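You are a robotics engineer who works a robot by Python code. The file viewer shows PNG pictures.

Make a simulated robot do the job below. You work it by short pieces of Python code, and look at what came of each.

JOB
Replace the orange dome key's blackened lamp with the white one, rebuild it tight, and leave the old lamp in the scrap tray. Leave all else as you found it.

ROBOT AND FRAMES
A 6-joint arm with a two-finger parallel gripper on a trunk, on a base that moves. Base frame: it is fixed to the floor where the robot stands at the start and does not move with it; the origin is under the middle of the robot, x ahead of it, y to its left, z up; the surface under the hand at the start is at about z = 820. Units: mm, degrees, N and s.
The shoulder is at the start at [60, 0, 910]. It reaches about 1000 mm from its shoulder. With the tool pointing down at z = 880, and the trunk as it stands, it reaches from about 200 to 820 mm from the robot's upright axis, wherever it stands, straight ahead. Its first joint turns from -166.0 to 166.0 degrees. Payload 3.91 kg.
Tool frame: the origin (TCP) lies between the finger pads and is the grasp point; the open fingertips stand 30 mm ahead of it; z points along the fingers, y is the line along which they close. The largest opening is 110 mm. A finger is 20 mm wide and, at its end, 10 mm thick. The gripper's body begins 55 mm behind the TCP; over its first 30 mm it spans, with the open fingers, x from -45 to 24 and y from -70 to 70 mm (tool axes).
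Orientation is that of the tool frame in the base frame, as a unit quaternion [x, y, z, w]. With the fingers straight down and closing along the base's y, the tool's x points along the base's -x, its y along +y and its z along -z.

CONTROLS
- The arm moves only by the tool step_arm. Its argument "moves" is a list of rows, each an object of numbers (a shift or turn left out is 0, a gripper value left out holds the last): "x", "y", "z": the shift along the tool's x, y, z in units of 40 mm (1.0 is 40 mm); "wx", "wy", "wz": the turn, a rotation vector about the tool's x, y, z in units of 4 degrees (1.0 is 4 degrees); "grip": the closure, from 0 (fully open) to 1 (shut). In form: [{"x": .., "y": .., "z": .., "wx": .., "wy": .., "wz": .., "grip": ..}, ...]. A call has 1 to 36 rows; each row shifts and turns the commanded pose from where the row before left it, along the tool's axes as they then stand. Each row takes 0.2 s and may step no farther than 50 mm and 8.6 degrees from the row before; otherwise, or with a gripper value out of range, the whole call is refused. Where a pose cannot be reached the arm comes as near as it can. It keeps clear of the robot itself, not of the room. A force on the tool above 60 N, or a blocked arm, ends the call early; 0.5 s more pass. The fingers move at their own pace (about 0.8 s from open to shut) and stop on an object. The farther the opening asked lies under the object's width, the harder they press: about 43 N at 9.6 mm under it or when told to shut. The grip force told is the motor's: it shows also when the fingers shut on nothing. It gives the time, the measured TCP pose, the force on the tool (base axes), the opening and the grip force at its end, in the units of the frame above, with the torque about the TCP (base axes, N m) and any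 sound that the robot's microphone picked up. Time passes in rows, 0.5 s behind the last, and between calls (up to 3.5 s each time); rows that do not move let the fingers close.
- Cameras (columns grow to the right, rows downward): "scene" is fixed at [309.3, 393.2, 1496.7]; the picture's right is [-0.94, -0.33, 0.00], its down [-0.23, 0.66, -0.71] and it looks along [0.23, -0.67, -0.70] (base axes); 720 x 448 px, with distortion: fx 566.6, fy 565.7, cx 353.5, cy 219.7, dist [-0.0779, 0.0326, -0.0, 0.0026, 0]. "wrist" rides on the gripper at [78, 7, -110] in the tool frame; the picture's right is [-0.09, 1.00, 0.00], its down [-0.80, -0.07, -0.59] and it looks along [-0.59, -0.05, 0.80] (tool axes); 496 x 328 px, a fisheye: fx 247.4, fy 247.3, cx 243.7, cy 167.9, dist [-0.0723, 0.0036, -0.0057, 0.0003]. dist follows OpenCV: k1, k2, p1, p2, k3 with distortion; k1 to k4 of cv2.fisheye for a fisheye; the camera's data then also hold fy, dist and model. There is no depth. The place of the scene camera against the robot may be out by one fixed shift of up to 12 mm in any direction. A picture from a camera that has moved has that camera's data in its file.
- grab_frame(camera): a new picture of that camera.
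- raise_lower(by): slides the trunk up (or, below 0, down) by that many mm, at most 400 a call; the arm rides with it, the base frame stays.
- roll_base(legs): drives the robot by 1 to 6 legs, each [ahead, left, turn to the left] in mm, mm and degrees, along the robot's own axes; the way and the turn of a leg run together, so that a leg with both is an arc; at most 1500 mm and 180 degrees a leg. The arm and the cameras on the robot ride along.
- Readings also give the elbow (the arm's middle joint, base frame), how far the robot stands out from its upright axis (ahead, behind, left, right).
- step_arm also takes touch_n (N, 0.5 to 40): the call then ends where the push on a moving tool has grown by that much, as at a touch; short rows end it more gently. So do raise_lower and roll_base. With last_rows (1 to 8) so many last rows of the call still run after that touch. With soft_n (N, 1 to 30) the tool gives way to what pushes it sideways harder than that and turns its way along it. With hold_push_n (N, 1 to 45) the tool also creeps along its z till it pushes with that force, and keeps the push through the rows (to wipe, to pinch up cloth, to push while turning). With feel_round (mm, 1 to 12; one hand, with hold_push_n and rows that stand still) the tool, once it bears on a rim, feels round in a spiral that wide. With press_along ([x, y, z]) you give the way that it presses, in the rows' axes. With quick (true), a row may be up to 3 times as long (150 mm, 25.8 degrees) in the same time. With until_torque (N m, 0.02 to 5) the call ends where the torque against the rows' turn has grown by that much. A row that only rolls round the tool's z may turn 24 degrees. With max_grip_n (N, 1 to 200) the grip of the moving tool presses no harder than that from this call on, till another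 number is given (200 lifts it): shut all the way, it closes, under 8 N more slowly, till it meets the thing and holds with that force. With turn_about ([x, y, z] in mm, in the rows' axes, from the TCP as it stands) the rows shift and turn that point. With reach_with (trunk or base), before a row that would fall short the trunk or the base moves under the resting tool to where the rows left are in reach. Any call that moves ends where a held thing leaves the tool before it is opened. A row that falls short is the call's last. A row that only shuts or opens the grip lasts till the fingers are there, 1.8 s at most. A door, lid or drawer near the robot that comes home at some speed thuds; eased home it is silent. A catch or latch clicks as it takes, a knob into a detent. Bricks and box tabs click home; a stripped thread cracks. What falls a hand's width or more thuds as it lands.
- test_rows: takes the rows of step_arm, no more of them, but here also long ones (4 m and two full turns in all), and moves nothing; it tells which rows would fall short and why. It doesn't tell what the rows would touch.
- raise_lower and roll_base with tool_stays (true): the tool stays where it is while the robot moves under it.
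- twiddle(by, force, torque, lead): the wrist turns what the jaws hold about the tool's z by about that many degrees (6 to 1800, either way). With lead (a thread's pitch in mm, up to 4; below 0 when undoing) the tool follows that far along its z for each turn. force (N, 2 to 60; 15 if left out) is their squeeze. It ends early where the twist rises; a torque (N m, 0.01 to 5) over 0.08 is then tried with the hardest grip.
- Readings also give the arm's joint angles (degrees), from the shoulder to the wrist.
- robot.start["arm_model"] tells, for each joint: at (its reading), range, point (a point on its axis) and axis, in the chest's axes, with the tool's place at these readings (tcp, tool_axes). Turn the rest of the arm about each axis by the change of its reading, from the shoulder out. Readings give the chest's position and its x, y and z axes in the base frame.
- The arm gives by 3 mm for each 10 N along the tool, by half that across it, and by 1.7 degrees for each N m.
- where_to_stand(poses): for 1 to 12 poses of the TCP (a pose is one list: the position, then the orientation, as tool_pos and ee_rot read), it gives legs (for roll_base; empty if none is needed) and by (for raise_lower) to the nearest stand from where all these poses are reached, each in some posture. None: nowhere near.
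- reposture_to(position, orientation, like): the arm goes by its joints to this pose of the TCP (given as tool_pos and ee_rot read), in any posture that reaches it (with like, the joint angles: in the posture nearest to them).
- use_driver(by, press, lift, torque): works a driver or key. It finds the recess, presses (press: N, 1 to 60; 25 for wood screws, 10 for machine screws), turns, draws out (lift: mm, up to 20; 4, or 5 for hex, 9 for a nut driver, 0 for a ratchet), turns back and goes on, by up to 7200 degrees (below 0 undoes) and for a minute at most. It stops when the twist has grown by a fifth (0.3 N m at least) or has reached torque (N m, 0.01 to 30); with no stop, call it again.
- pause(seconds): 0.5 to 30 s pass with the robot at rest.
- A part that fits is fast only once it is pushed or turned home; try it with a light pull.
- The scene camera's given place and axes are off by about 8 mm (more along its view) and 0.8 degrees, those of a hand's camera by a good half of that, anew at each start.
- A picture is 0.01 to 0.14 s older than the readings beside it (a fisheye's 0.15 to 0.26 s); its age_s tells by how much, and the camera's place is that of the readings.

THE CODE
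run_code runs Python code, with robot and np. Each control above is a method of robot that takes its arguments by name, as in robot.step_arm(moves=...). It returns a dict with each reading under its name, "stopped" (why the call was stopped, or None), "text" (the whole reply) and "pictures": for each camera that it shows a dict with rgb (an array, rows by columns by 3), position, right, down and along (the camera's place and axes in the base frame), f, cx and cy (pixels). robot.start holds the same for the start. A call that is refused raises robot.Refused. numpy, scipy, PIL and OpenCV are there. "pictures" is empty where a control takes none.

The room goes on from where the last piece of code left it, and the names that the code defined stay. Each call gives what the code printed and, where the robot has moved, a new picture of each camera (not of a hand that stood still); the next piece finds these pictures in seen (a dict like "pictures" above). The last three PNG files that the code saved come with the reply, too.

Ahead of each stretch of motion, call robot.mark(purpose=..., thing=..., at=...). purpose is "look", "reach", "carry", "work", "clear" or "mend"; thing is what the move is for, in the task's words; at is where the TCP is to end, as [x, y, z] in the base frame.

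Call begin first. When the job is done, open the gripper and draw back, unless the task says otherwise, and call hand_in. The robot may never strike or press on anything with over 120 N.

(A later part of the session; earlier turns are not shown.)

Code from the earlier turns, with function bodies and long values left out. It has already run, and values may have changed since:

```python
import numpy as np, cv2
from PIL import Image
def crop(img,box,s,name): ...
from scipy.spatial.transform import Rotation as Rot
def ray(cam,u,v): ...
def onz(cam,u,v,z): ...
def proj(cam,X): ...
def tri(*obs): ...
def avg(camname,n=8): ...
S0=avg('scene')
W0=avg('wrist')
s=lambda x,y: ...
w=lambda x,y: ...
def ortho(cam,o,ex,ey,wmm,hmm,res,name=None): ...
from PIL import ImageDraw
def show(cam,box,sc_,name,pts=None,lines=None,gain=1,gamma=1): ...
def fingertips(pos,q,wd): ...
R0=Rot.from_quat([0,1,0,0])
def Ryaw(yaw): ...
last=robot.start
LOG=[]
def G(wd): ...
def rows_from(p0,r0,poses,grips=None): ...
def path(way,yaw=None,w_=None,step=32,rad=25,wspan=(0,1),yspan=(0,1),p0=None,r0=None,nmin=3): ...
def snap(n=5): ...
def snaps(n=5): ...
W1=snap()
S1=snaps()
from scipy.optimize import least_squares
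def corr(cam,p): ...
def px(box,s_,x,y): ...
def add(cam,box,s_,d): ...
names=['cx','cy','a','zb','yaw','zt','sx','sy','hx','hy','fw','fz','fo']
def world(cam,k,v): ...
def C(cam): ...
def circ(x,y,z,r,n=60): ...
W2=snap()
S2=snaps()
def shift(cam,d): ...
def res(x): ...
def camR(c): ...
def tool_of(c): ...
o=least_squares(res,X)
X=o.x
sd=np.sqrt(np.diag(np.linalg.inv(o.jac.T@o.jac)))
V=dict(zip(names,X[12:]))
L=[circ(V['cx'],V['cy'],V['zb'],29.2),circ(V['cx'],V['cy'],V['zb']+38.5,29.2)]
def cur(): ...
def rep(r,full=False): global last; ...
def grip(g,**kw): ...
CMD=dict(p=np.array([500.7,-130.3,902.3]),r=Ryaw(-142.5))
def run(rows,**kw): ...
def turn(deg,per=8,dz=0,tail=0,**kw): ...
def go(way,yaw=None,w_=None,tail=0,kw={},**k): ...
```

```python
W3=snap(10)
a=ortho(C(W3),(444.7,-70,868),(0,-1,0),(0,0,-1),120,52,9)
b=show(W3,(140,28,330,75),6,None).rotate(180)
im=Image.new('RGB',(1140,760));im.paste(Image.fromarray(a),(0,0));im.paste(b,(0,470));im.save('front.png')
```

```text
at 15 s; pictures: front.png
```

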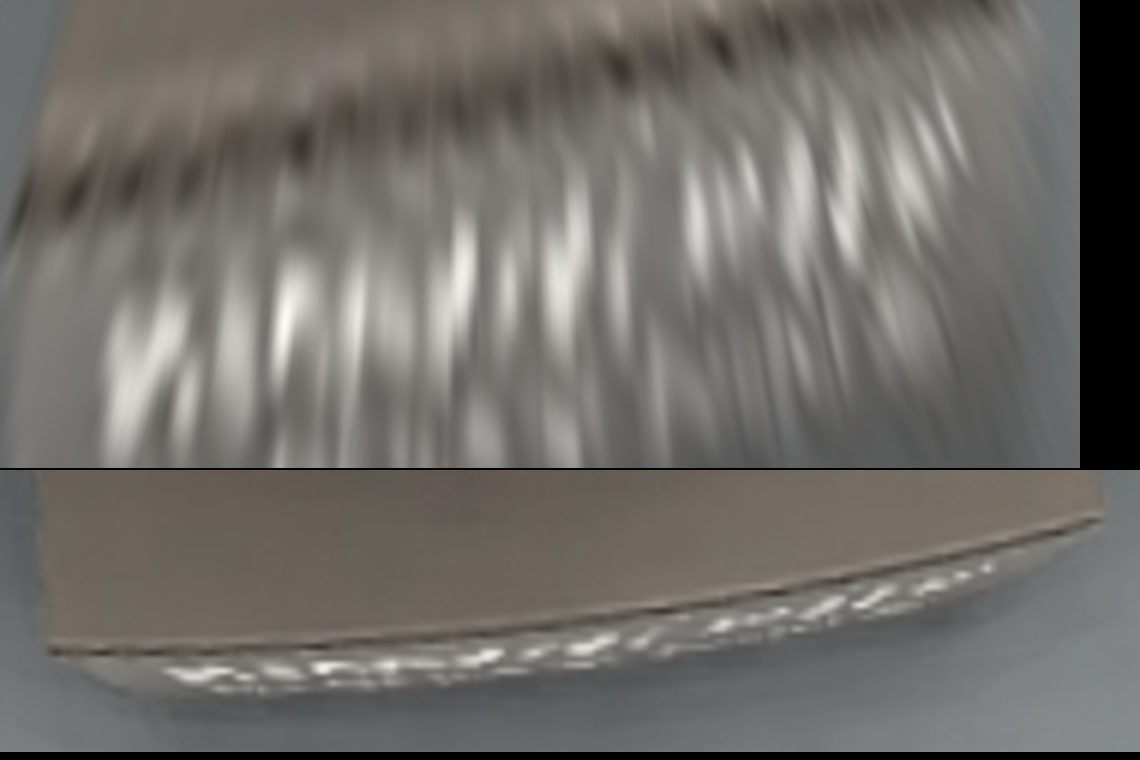

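```python
turn(150,8.4,dz=2.2,tail=2,until_torque=.6)
W4=snap();S4=snaps()
show(S4,(280,190,400,330),7,'key.png',gamma=.7);
```

```text
t 18.9 pos [499.65, -129.69, 902.34] raw [498.2, -129.8, 905.4] rpy [-0.32, 0.0, 149.82] F [-0.3, 2.0, -3.0] M [0.01, -0.05, 0.0] w 58.4 gf 42.7 j7 -158.4 stop None
   {'mean force': [-0.73, 1.91, -2.28]}
   cmd [ 500.7 -130.3  905.7] [0.0, 0.0, 150.0]
at 19 s; pictures: scene, wrist, key.png
```

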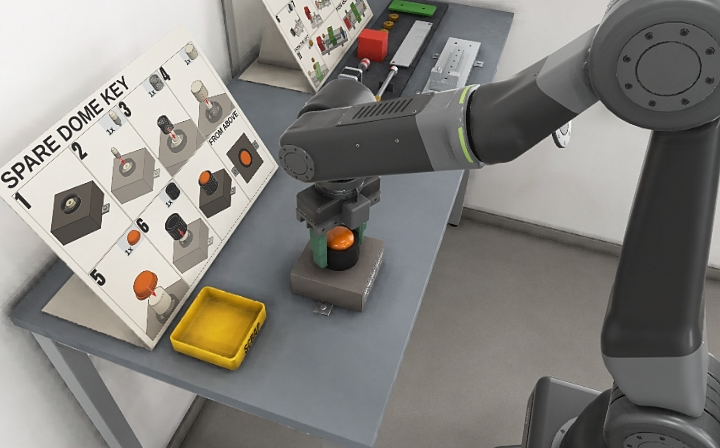

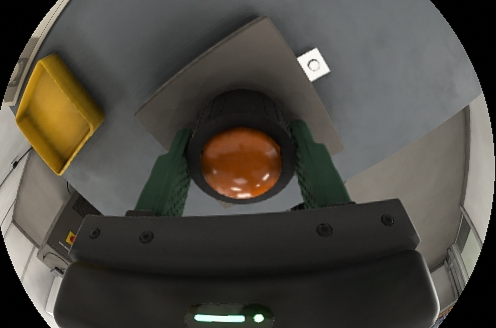

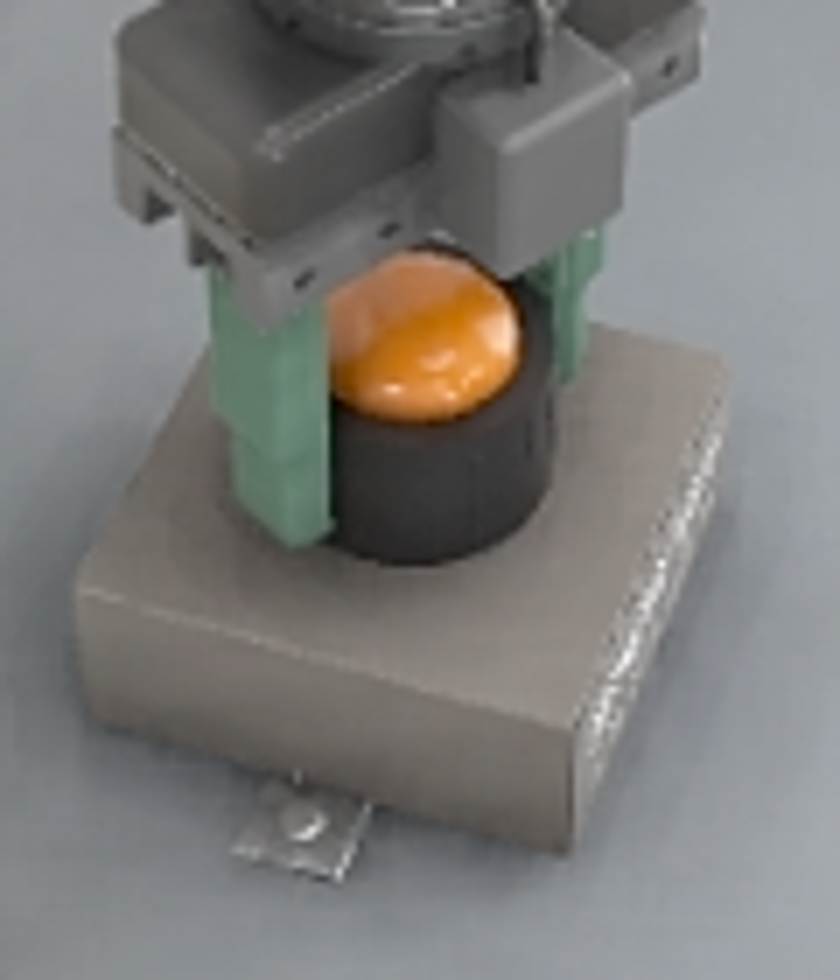

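```python
def rewind(deg,wd=69,d=(0,0,0)):
    loc=CMD['r'].inv().apply(d)/40
    n=int(np.ceil(abs(deg)/23.5))
    rows=[{'grip':G(wd)},{'x':float(loc[0]),'y':float(loc[1]),'z':float(loc[2]),'wz':float(-np.sign(deg)*6/4)}]
    rem=deg-np.sign(deg)*6
    rows+=[{'wz':float(-rem/n/4)} for i in range(n)]+[{'x':0.},{'grip':1.}]
    return run(rows)
rewind(-300,d=(-.35,.25,-.7))
turn(100,8.4,dz=.83+1.0,tail=2,until_torque=.6)
```

```text
t 23.8 pos [498.53, -129.23, 903.74] raw [500.0, -129.8, 905.3] rpy [-0.29, -0.0, -150.16] F [0.4, 1.8, -0.6] M [-0.01, -0.03, 0.02] w 58.0 gf 42.7 j7 141.8 stop None
   {'mean force': [0.05, 0.57, -0.01]}
   cmd [ 500.35 -130.05  905.  ] [0.0, 0.0, -150.0] 
t 26.7 pos [498.36, -129.63, 905.77] raw [497.9, -129.3, 905.5] rpy [-0.0, 0.02, -49.91] F [-1.2, 1.9, -6.2] M [-0.16, 0.16, 0.02] w 58.0 gf 43.5 j7 41.8 stop None
   {'mean force': [-1.92, 2.31, -5.77]}
   cmd [ 500.35 -130.05  906.83] [0.0, 0.0, -50.0]
at 27 s; pictures: scene, wrist
```

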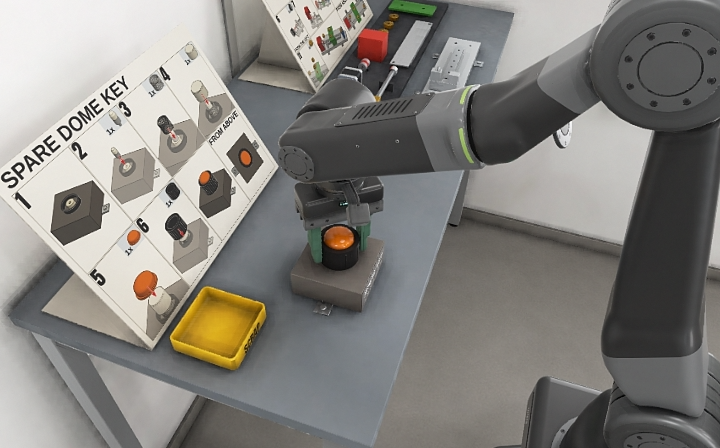

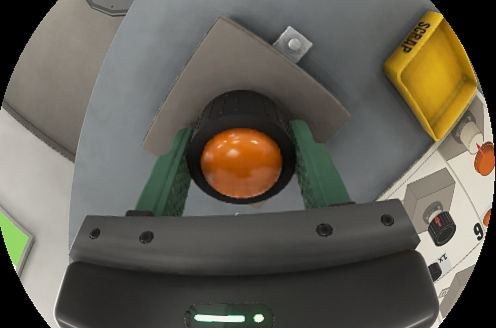

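```python
turn(100,8.4,dz=.4,tail=2,until_torque=.6)
if last['mean force'][2]<-2 and not last['stopped']:
    turn(100,8.4,dz=.4,tail=2,until_torque=.6)
W5=snap();S5=snaps()
show(S5,(280,190,400,330),7,'key.png',gamma=.7);
```

```text
t 29.6 pos [498.62, -130.24, 905.9] raw [498.9, -130.4, 906.5] rpy [-0.02, 0.08, 50.12] F [-3.6, 0.7, -3.0] M [0.01, -0.05, -0.02] w 57.9 gf 42.4 j7 -58.4 stop None
   {'mean force': [-3.14, 0.92, -3.51]}
   cmd [ 500.35 -130.05  907.23] [0.0, 0.0, 50.0] 
t 32.5 pos [498.97, -130.99, 904.63] raw [500.2, -130.2, 907.0] rpy [-0.13, 0.14, 149.61] F [1.3, 0.0, -2.8] M [-0.02, -0.05, 0.01] w 57.9 gf 42.7 j7 -158.0 stop None
   {'mean force': [0.95, -0.65, -3.61]}
   cmd [ 500.35 -130.05  907.63] [0.0, 0.0, 150.0]
at 33 s; pictures: scene, wrist, key.png
```

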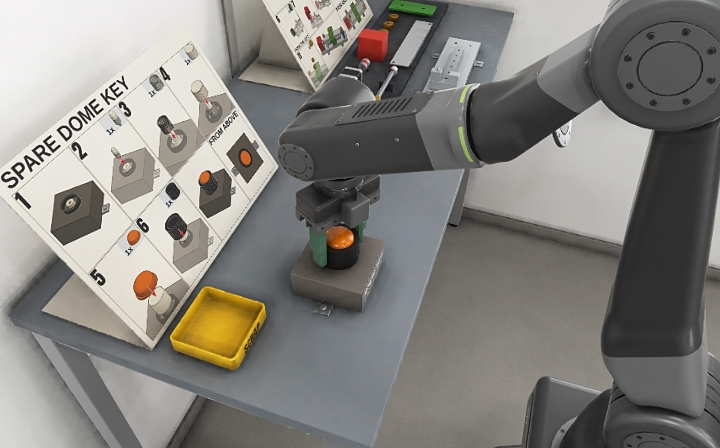

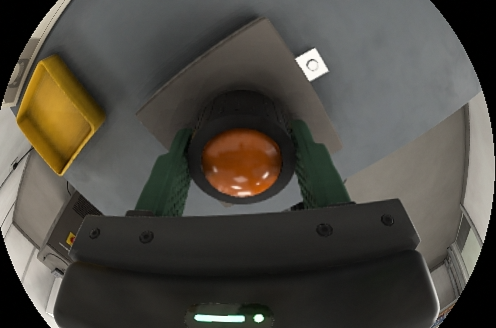

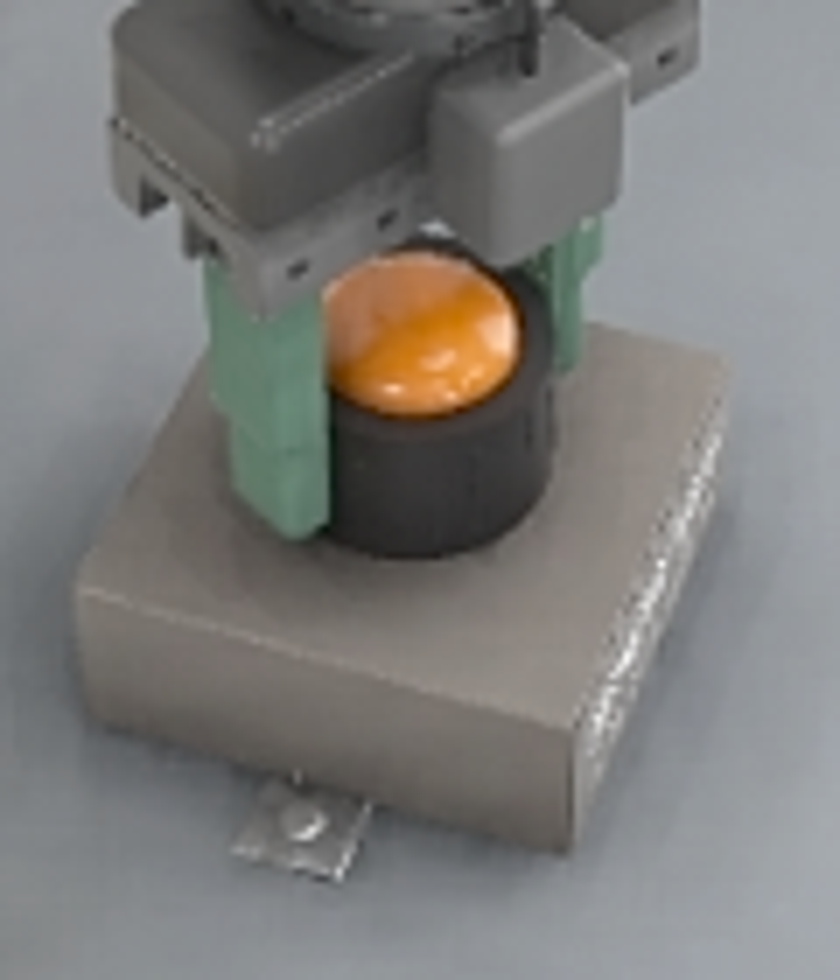

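```python
rewind(-300,d=(0,0,-1.0))
tot=600
for i in range(3):
    turn(100,8.4,dz=.55+(1.0 if i==0 else 0),tail=2,until_torque=.6);tot+=100
    if last['mean force'][2]>-1.5 or last['stopped']: break
print(tot)
W6=snap();S6=snaps()
show(S6,(280,190,400,330),7,'key.png',gamma=.7);
```

```text
t 37.5 pos [498.26, -130.06, 906.19] raw [499.2, -129.7, 907.3] rpy [-0.14, -0.06, -150.38] F [0.2, 2.6, -0.5] M [-0.01, -0.05, 0.01] w 57.9 gf 43.1 j7 142.0 stop None
   {'mean force': [0.34, 0.92, 0.02]}
   cmd [ 500.35 -130.05  906.63] [0.0, 0.0, -150.0] 
t 40.4 pos [499.81, -130.14, 907.33] raw [499.4, -128.7, 908.6] rpy [-0.11, 0.06, -50.47] F [-2.3, 1.9, 0.0] M [-0.02, -0.04, -0.01] w 57.9 gf 43.5 j7 42.3 stop None
   {'mean force': [-2.82, 1.1, -0.05]}
   cmd [ 500.35 -130.05  908.18] [0.0, 0.0, -50.0] 
700
at 40 s; pictures: scene, wrist, key.png
```

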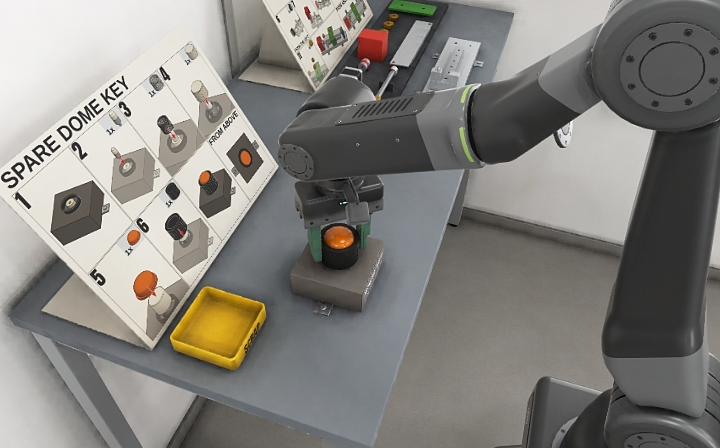

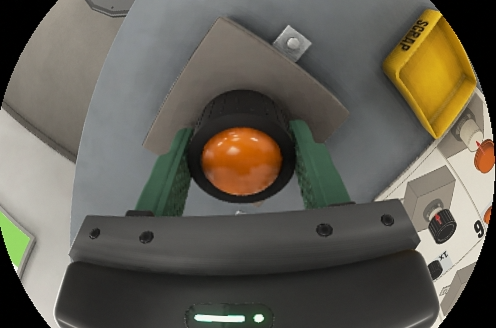

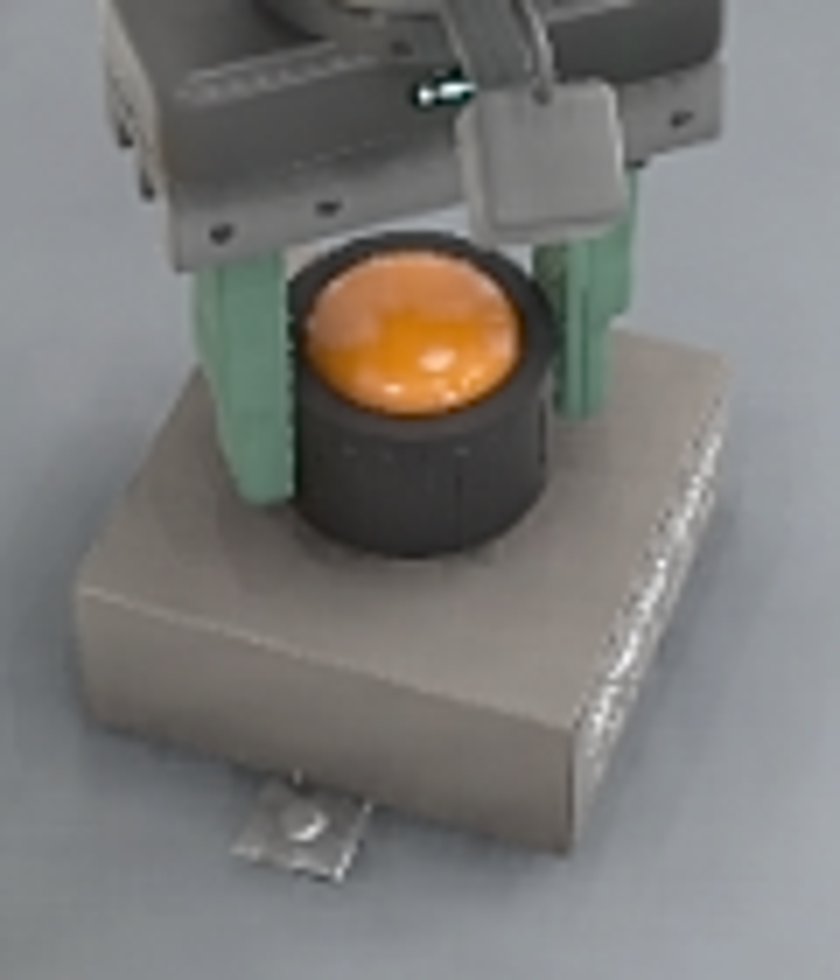

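```python
RING_OFF=(CMD['p'].copy(),-50)
turn(50,8.4,dz=5,tail=2,touch_n=8)
W7=snap();S7=snaps()
show(S7,(280,190,400,330),7,'key.png',gamma=.7);show(W7,(160,70,330,215),6,'wr3.png',gamma=.6);
```

```text
t 42.1 pos [498.89, -130.04, 907.57] raw [499.1, -129.0, 908.8] rpy [-0.12, 0.03, -16.14] F [-0.5, -0.8, 0.0] M [-0.03, -0.05, 0.04] w 57.9 gf 43.0 j7 7.9 stop stopped in row 6: the force on the tool changed by as much as was asked; the commanded pose now lies on the row's line, as far along as the tool got
   {'stopped in row 6': "the force on the tool changed by as much as was asked; the commanded pose now lies on the row's line, as far along as the tool got"}
   cmd [ 500.35 -130.05  913.18] [0.0, 0.0, 0.0] (STALE)
at 42 s; pictures: scene, wrist, key.png, wr3.png
```

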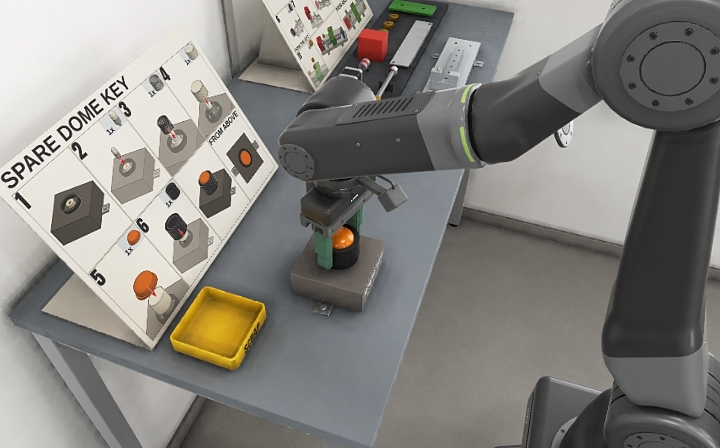

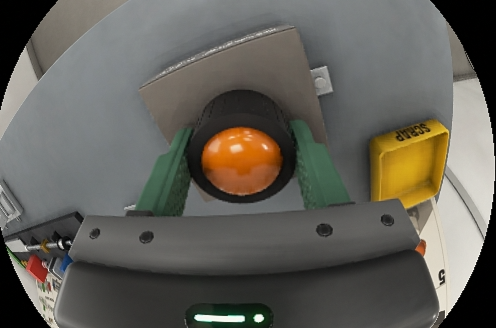

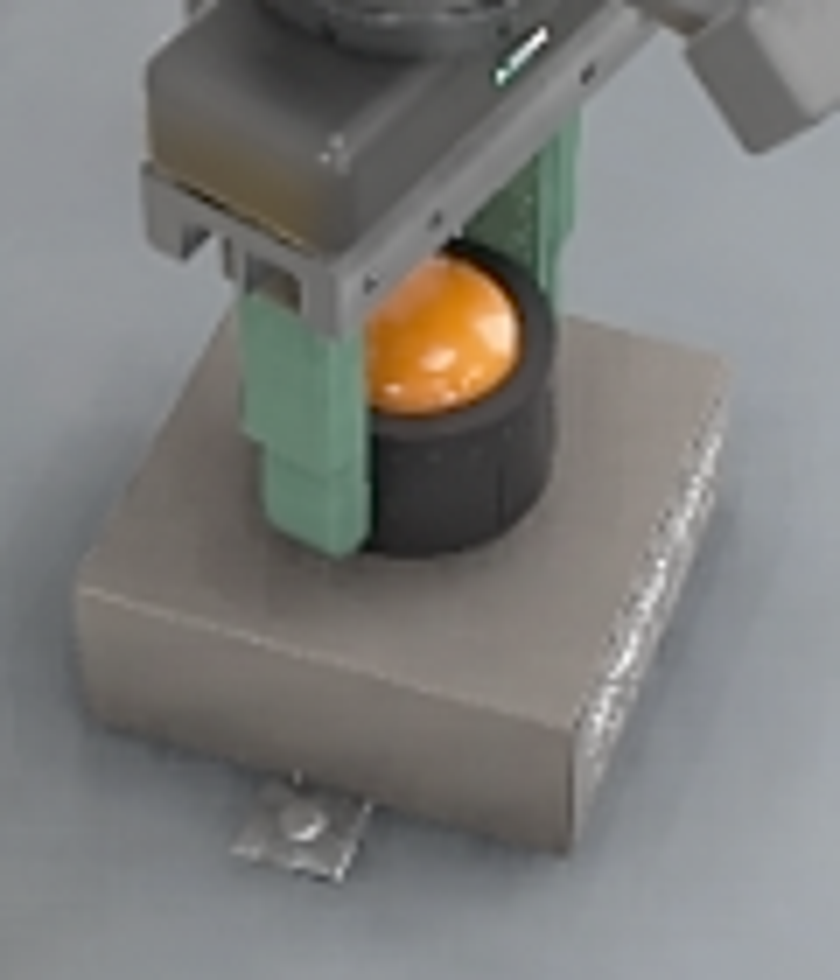

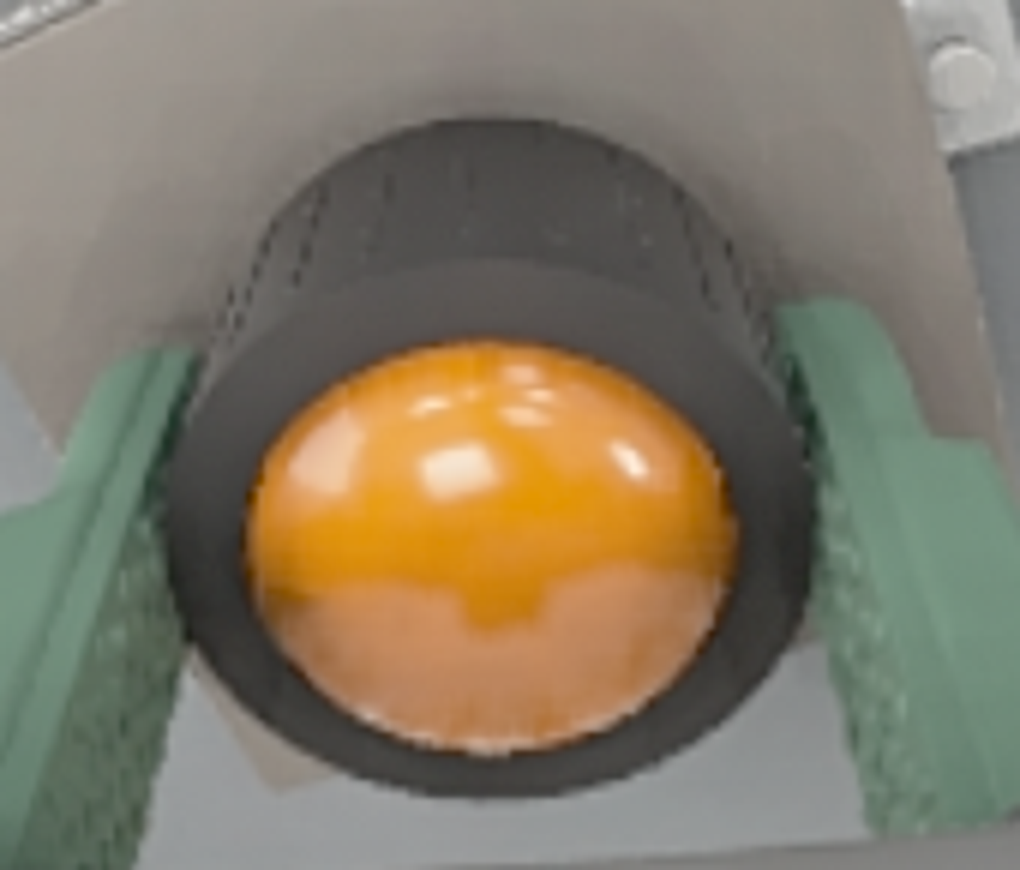

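```python
def yaw_now(): return float((Rot.from_quat(last['ee_rot'])*R0.inv()).as_euler('xyz',degrees=True)[2])
CMD['p']=np.array([500.35,-130.05,908.3]);CMD['r']=Ryaw(-16.1);tot=734
for i in range(2):
    turn(83,8.4,dz=.46+(1.6 if i==0 else 0),tail=2,until_torque=.6);tot+=83
    if last['mean force'][2]>-1.2 or last['stopped']: break
print(tot)
W7=snap();S7=snaps()
show(S7,(280,190,400,330),7,'key.png',gamma=.7);
```

```text
t 44.7 pos [498.95, -131.53, 908.01] raw [497.9, -130.1, 908.4] rpy [-0.08, 0.22, 67.18] F [-1.3, -2.6, -2.3] M [-0.06, -0.1, 0.0] w 57.9 gf 42.9 j7 -75.4 stop None
   {'mean force': [-1.36, -2.91, -2.67]}
   cmd [ 500.35 -130.05  910.36] [0.0, 0.0, 66.9] 
t 47.2 pos [498.62, -129.64, 908.52] raw [500.2, -129.6, 908.4] rpy [-0.06, 0.06, 150.07] F [5.3, -2.5, -3.5] M [0.02, -0.02, -0.04] w 57.9 gf 43.0 j7 -158.4 stop None
   {'mean force': [5.44, -2.86, -3.74]}
   cmd [ 500.35 -130.05  910.82] [0.0, 0.0, 149.9] 
900
at 47 s; pictures: scene, wrist, key.png
```

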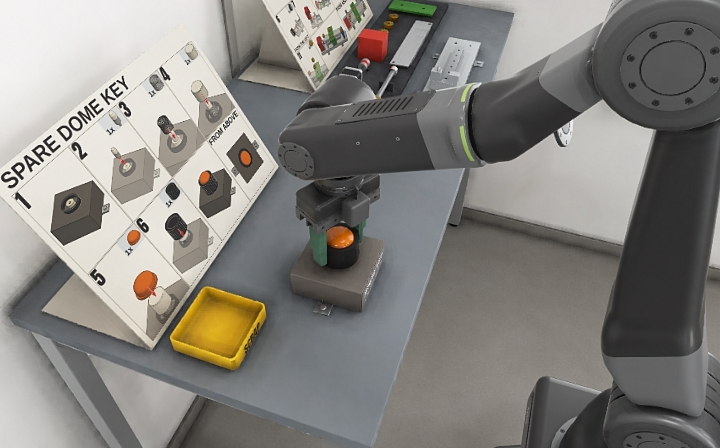

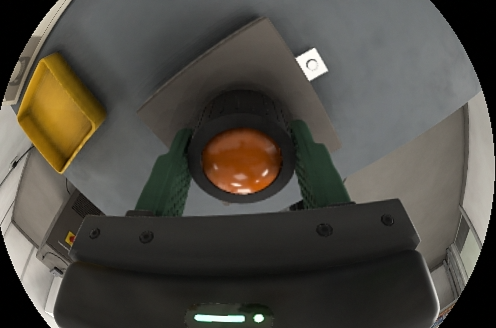

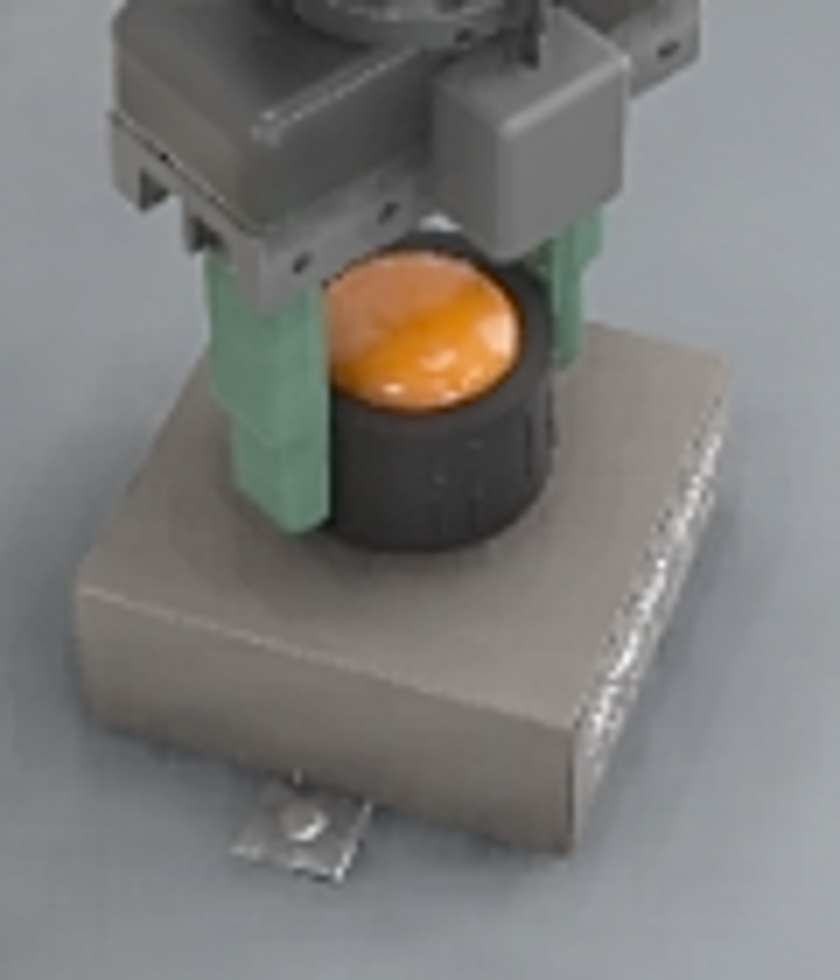

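```python
OFF=[]
def run(rows,**kw):
    r=robot.step_arm(moves=rows,**kw)
    p,q=CMD['p'].copy(),CMD['r']
    for w_ in rows:
        p=p+q.apply(np.array([w_.get('x',0),w_.get('y',0),w_.get('z',0)])*40)
        q=q*Rot.from_rotvec(np.radians(np.array([w_.get('wx',0),w_.get('wy',0),w_.get('wz',0)])*4))
    CMD['p'],CMD['r']=p,q
    rep(r)
    F=np.array(r.get('mean force',r['wrist_force']));m=(np.array(r['tool_pos'])+r['raw_pos'])/2;r['m']=m
    off=m-p-F*[.15,.15,.3];OFF.append(off)
    print('   cmd',p.round(2),(q*R0.inv()).as_euler('xyz',degrees=True).round(2).tolist(),'meas',m.round(2),'off',off.round(2), '(STALE)' if r['stopped'] else '')
    return r
CMD['p'][2]=909.6
rewind(-300,d=(0,0,-1.0))
for i in range(3):
    turn(100,8.4,dz=.55+(1.8 if i==0 else 0),tail=2,until_torque=.6);tot+=100
    if last['mean force'][2]>-1.2 or last['stopped']: break
print(tot)
W7=snap();S7=snaps()
show(S7,(280,190,400,330),7,'key.png',gamma=.7);
```

```text
t 53.0 pos [498.81, -129.61, 908.2] raw [499.1, -129.4, 908.2] rpy [-0.02, 0.0, -150.14] F [2.4, -1.8, 0.7] M [-0.01, -0.03, -0.02] w 57.8 gf 43.1 j7 141.9 stop None
   {'mean force': [1.0, -0.81, 1.12]}
   cmd [ 500.35 -130.05  908.6 ] [0.0, 0.0, -150.1] meas [ 498.96 -129.5   908.2 ] off [-1.54  0.67 -0.74] 
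t 55.8 pos [499.73, -129.76, 909.58] raw [499.2, -129.5, 908.7] rpy [-0.07, 0.02, -49.84] F [1.9, -1.5, -3.9] M [0.02, -0.04, 0.04] w 57.8 gf 43.3 j7 41.7 stop None
   {'mean force': [1.3, -1.56, -3.69]}
   cmd [ 500.35 -130.05  910.95] [0.0, 0.0, -50.1] meas [ 499.46 -129.63  909.14] off [-1.08  0.65 -0.7 ] 
t 58.7 pos [499.2, -130.5, 911.31] raw [498.5, -129.5, 911.8] rpy [0.02, -0.08, 49.87] F [1.1, -0.1, 0.2] M [-0.02, -0.01, -0.02] w 57.8 gf 42.7 j7 -58.4 stop None
   {'mean force': [1.3, -0.33, -0.22]}
   cmd [ 500.35 -130.05  911.5 ] [0.0, 0.0, 49.9] meas [ 498.85 -130.    911.56] off [-1.7   0.1   0.12] 
1100
at 59 s; pictures: scene, wrist, key.png
```

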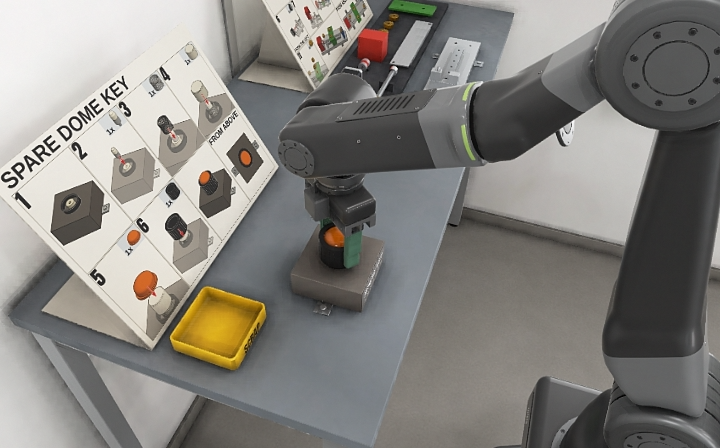

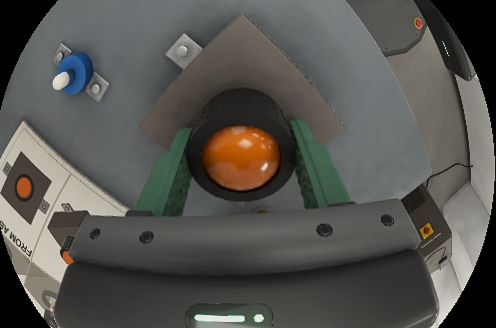

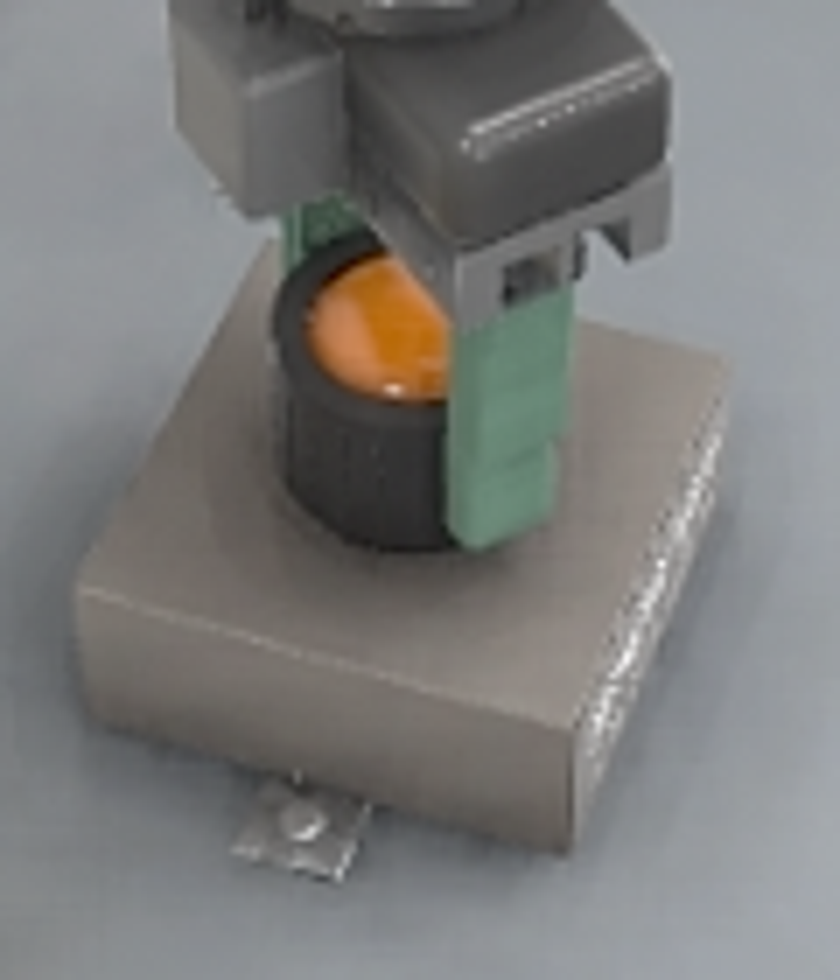

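```python
W8=W7;RING_OFF=(CMD['p'].copy(),49.9)
robot.mark(purpose='carry',thing="the black ring, off the key and onto the bench",at=[499,-130,965])
go([CMD['p']+[0,0,54]],step=6,kw=dict(touch_n=6))
W9=snap();S9=snaps()
show(C(S9),(280,190,400,330),7,'key.png',gamma=.7);show(W9,(150,20,330,215),5,'wr3.png',gamma=.6);
```

```text
t 62.0 pos [499.18, -128.92, 965.23] raw [498.1, -130.0, 966.2] rpy [0.05, -0.03, 49.79] F [-0.4, -0.6, -0.8] M [0.01, 0.02, -0.05] w 57.8 gf 42.8 j7 -58.2 stop None
   cmd [ 500.35 -130.05  965.5 ] [0.0, 0.0, 49.9] meas [ 498.64 -129.46  965.72] off [-1.65  0.68  0.45]
at 62 s; pictures: scene, wrist, key.png, wr3.png
```

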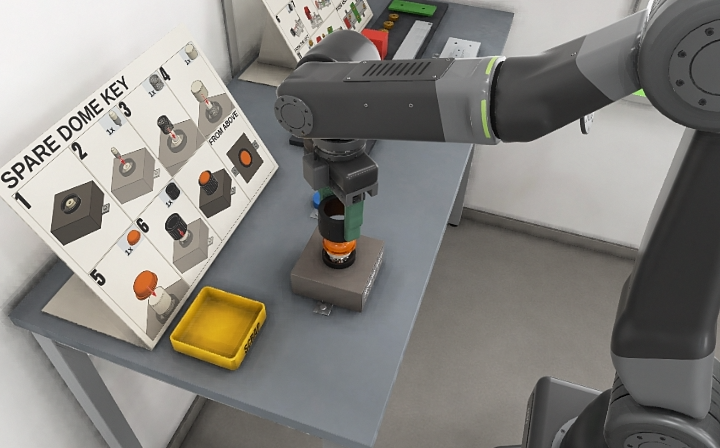

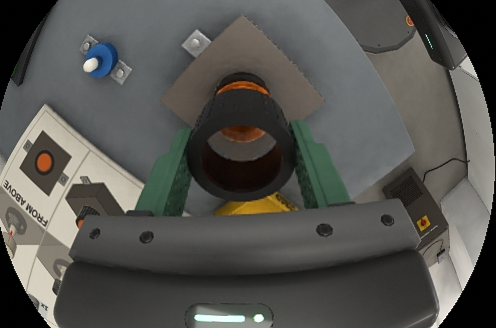

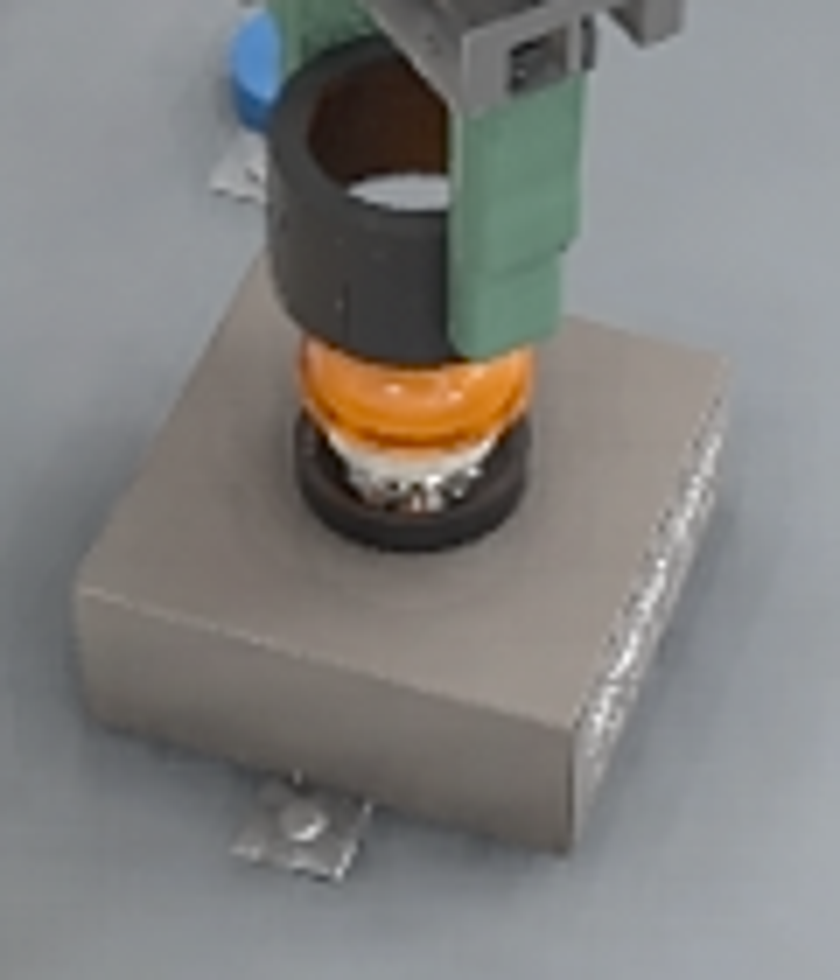

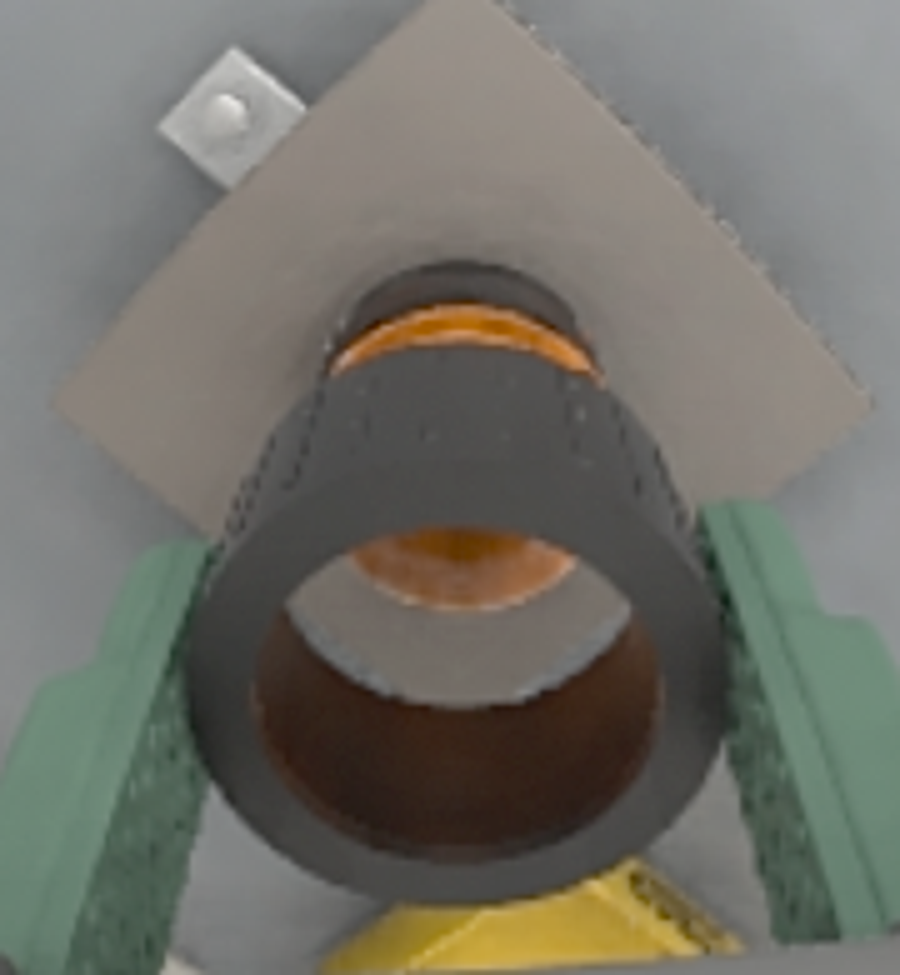

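```python
im=Image.fromarray(ortho(C(S9),(750,200,819.5),(0,-1,0),(-1,0,0),700,450,2));d=ImageDraw.Draw(im)
for x in range(300,751,50): d.line([(0,(750-x)*2),(1400,(750-x)*2)],fill=(0,255,255));d.text((2,(750-x)*2),str(x),fill=(255,0,0))
for y in range(-500,201,50): d.line([((200-y)*2,0),((200-y)*2,900)],fill=(0,255,255));d.text(((200-y)*2+2,2),str(y),fill=(255,0,0))
im.save('top.png')
show(W8,(35,35,125,115),9,'wr.png',gamma=.8);show(W9,(65,25,145,95),10,'wr2.png',gamma=.8);
```

```text
at 62 s; pictures: top.png, wr.png, wr2.png
```

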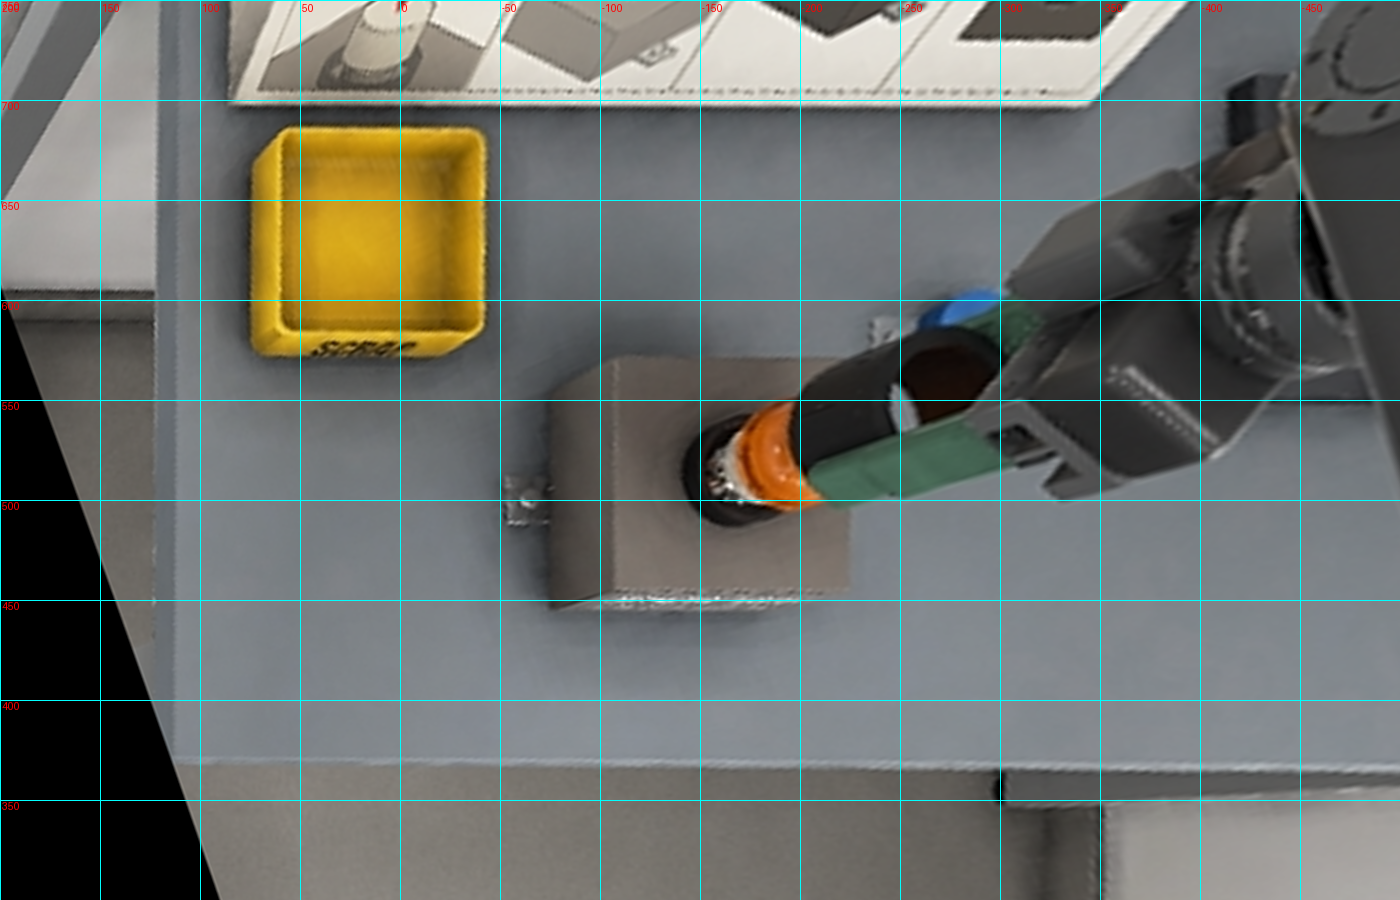

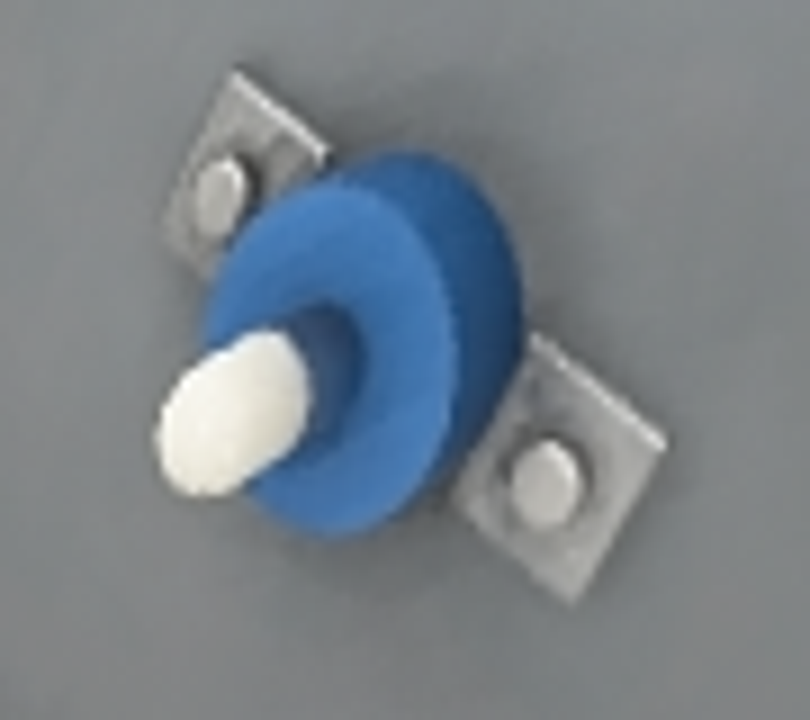

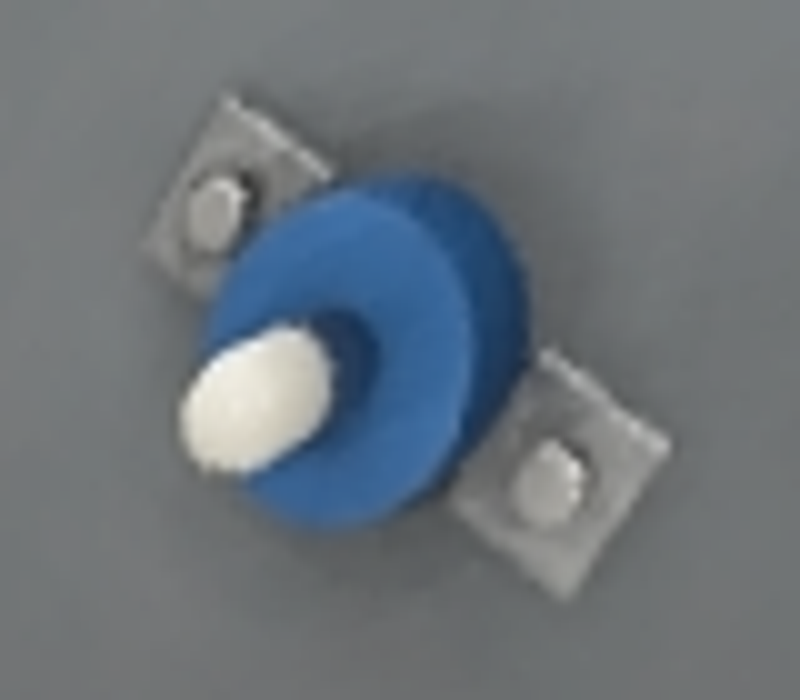

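```python
robot.mark(purpose='carry',thing="the black ring, onto the bench",at=[435,-255,860])
go([(436,-255,965),(436,-255,866)],0,rad=55,yspan=(0,.8))
go([(436,-255,856)],step=1.5,kw=dict(touch_n=3))
W10=snap(8);S10=snaps(8)
show(C(S10),(300,205,380,290),11,'key.png',gamma=.7);
a=ortho(C(W10),(444.7,-70,868),(0,-1,0),(0,0,-1),120,52,9,'front.png')
```

```text
t 64.5 pos [434.26, -255.93, 867.77] raw [433.1, -254.5, 866.8] rpy [-0.18, -0.04, -0.07] F [-0.2, 0.7, -0.3] M [0.0, 0.01, 0.05] w 57.8 gf 42.8 j7 -25.7 stop None
   cmd [ 436. -255.  866.] [0.0, 0.0, 0.0] meas [ 433.68 -255.22  867.28] off [-2.29 -0.32  1.37] 
t 66.5 pos [434.03, -254.07, 859.24] raw [432.9, -255.2, 860.1] rpy [-0.24, 0.14, -0.0] F [0.3, 1.3, -0.7] M [0.04, 0.0, 0.0] w 57.8 gf 42.8 j7 -25.7 stop stopped in row 8: the force on the tool changed by as much as was asked; the commanded pose now lies on the row's line, as far along as the tool got
   {'stopped in row 8': "the force on the tool changed by as much as was asked; the commanded pose now lies on the row's line, as far along as the tool got"}
   cmd [ 436. -255.  856.] [0.0, 0.0, 0.0] meas [ 433.46 -254.64  859.67] off [-2.58  0.17  3.88] (STALE)
at 67 s; pictures: scene, wrist, key.png, front.png
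```

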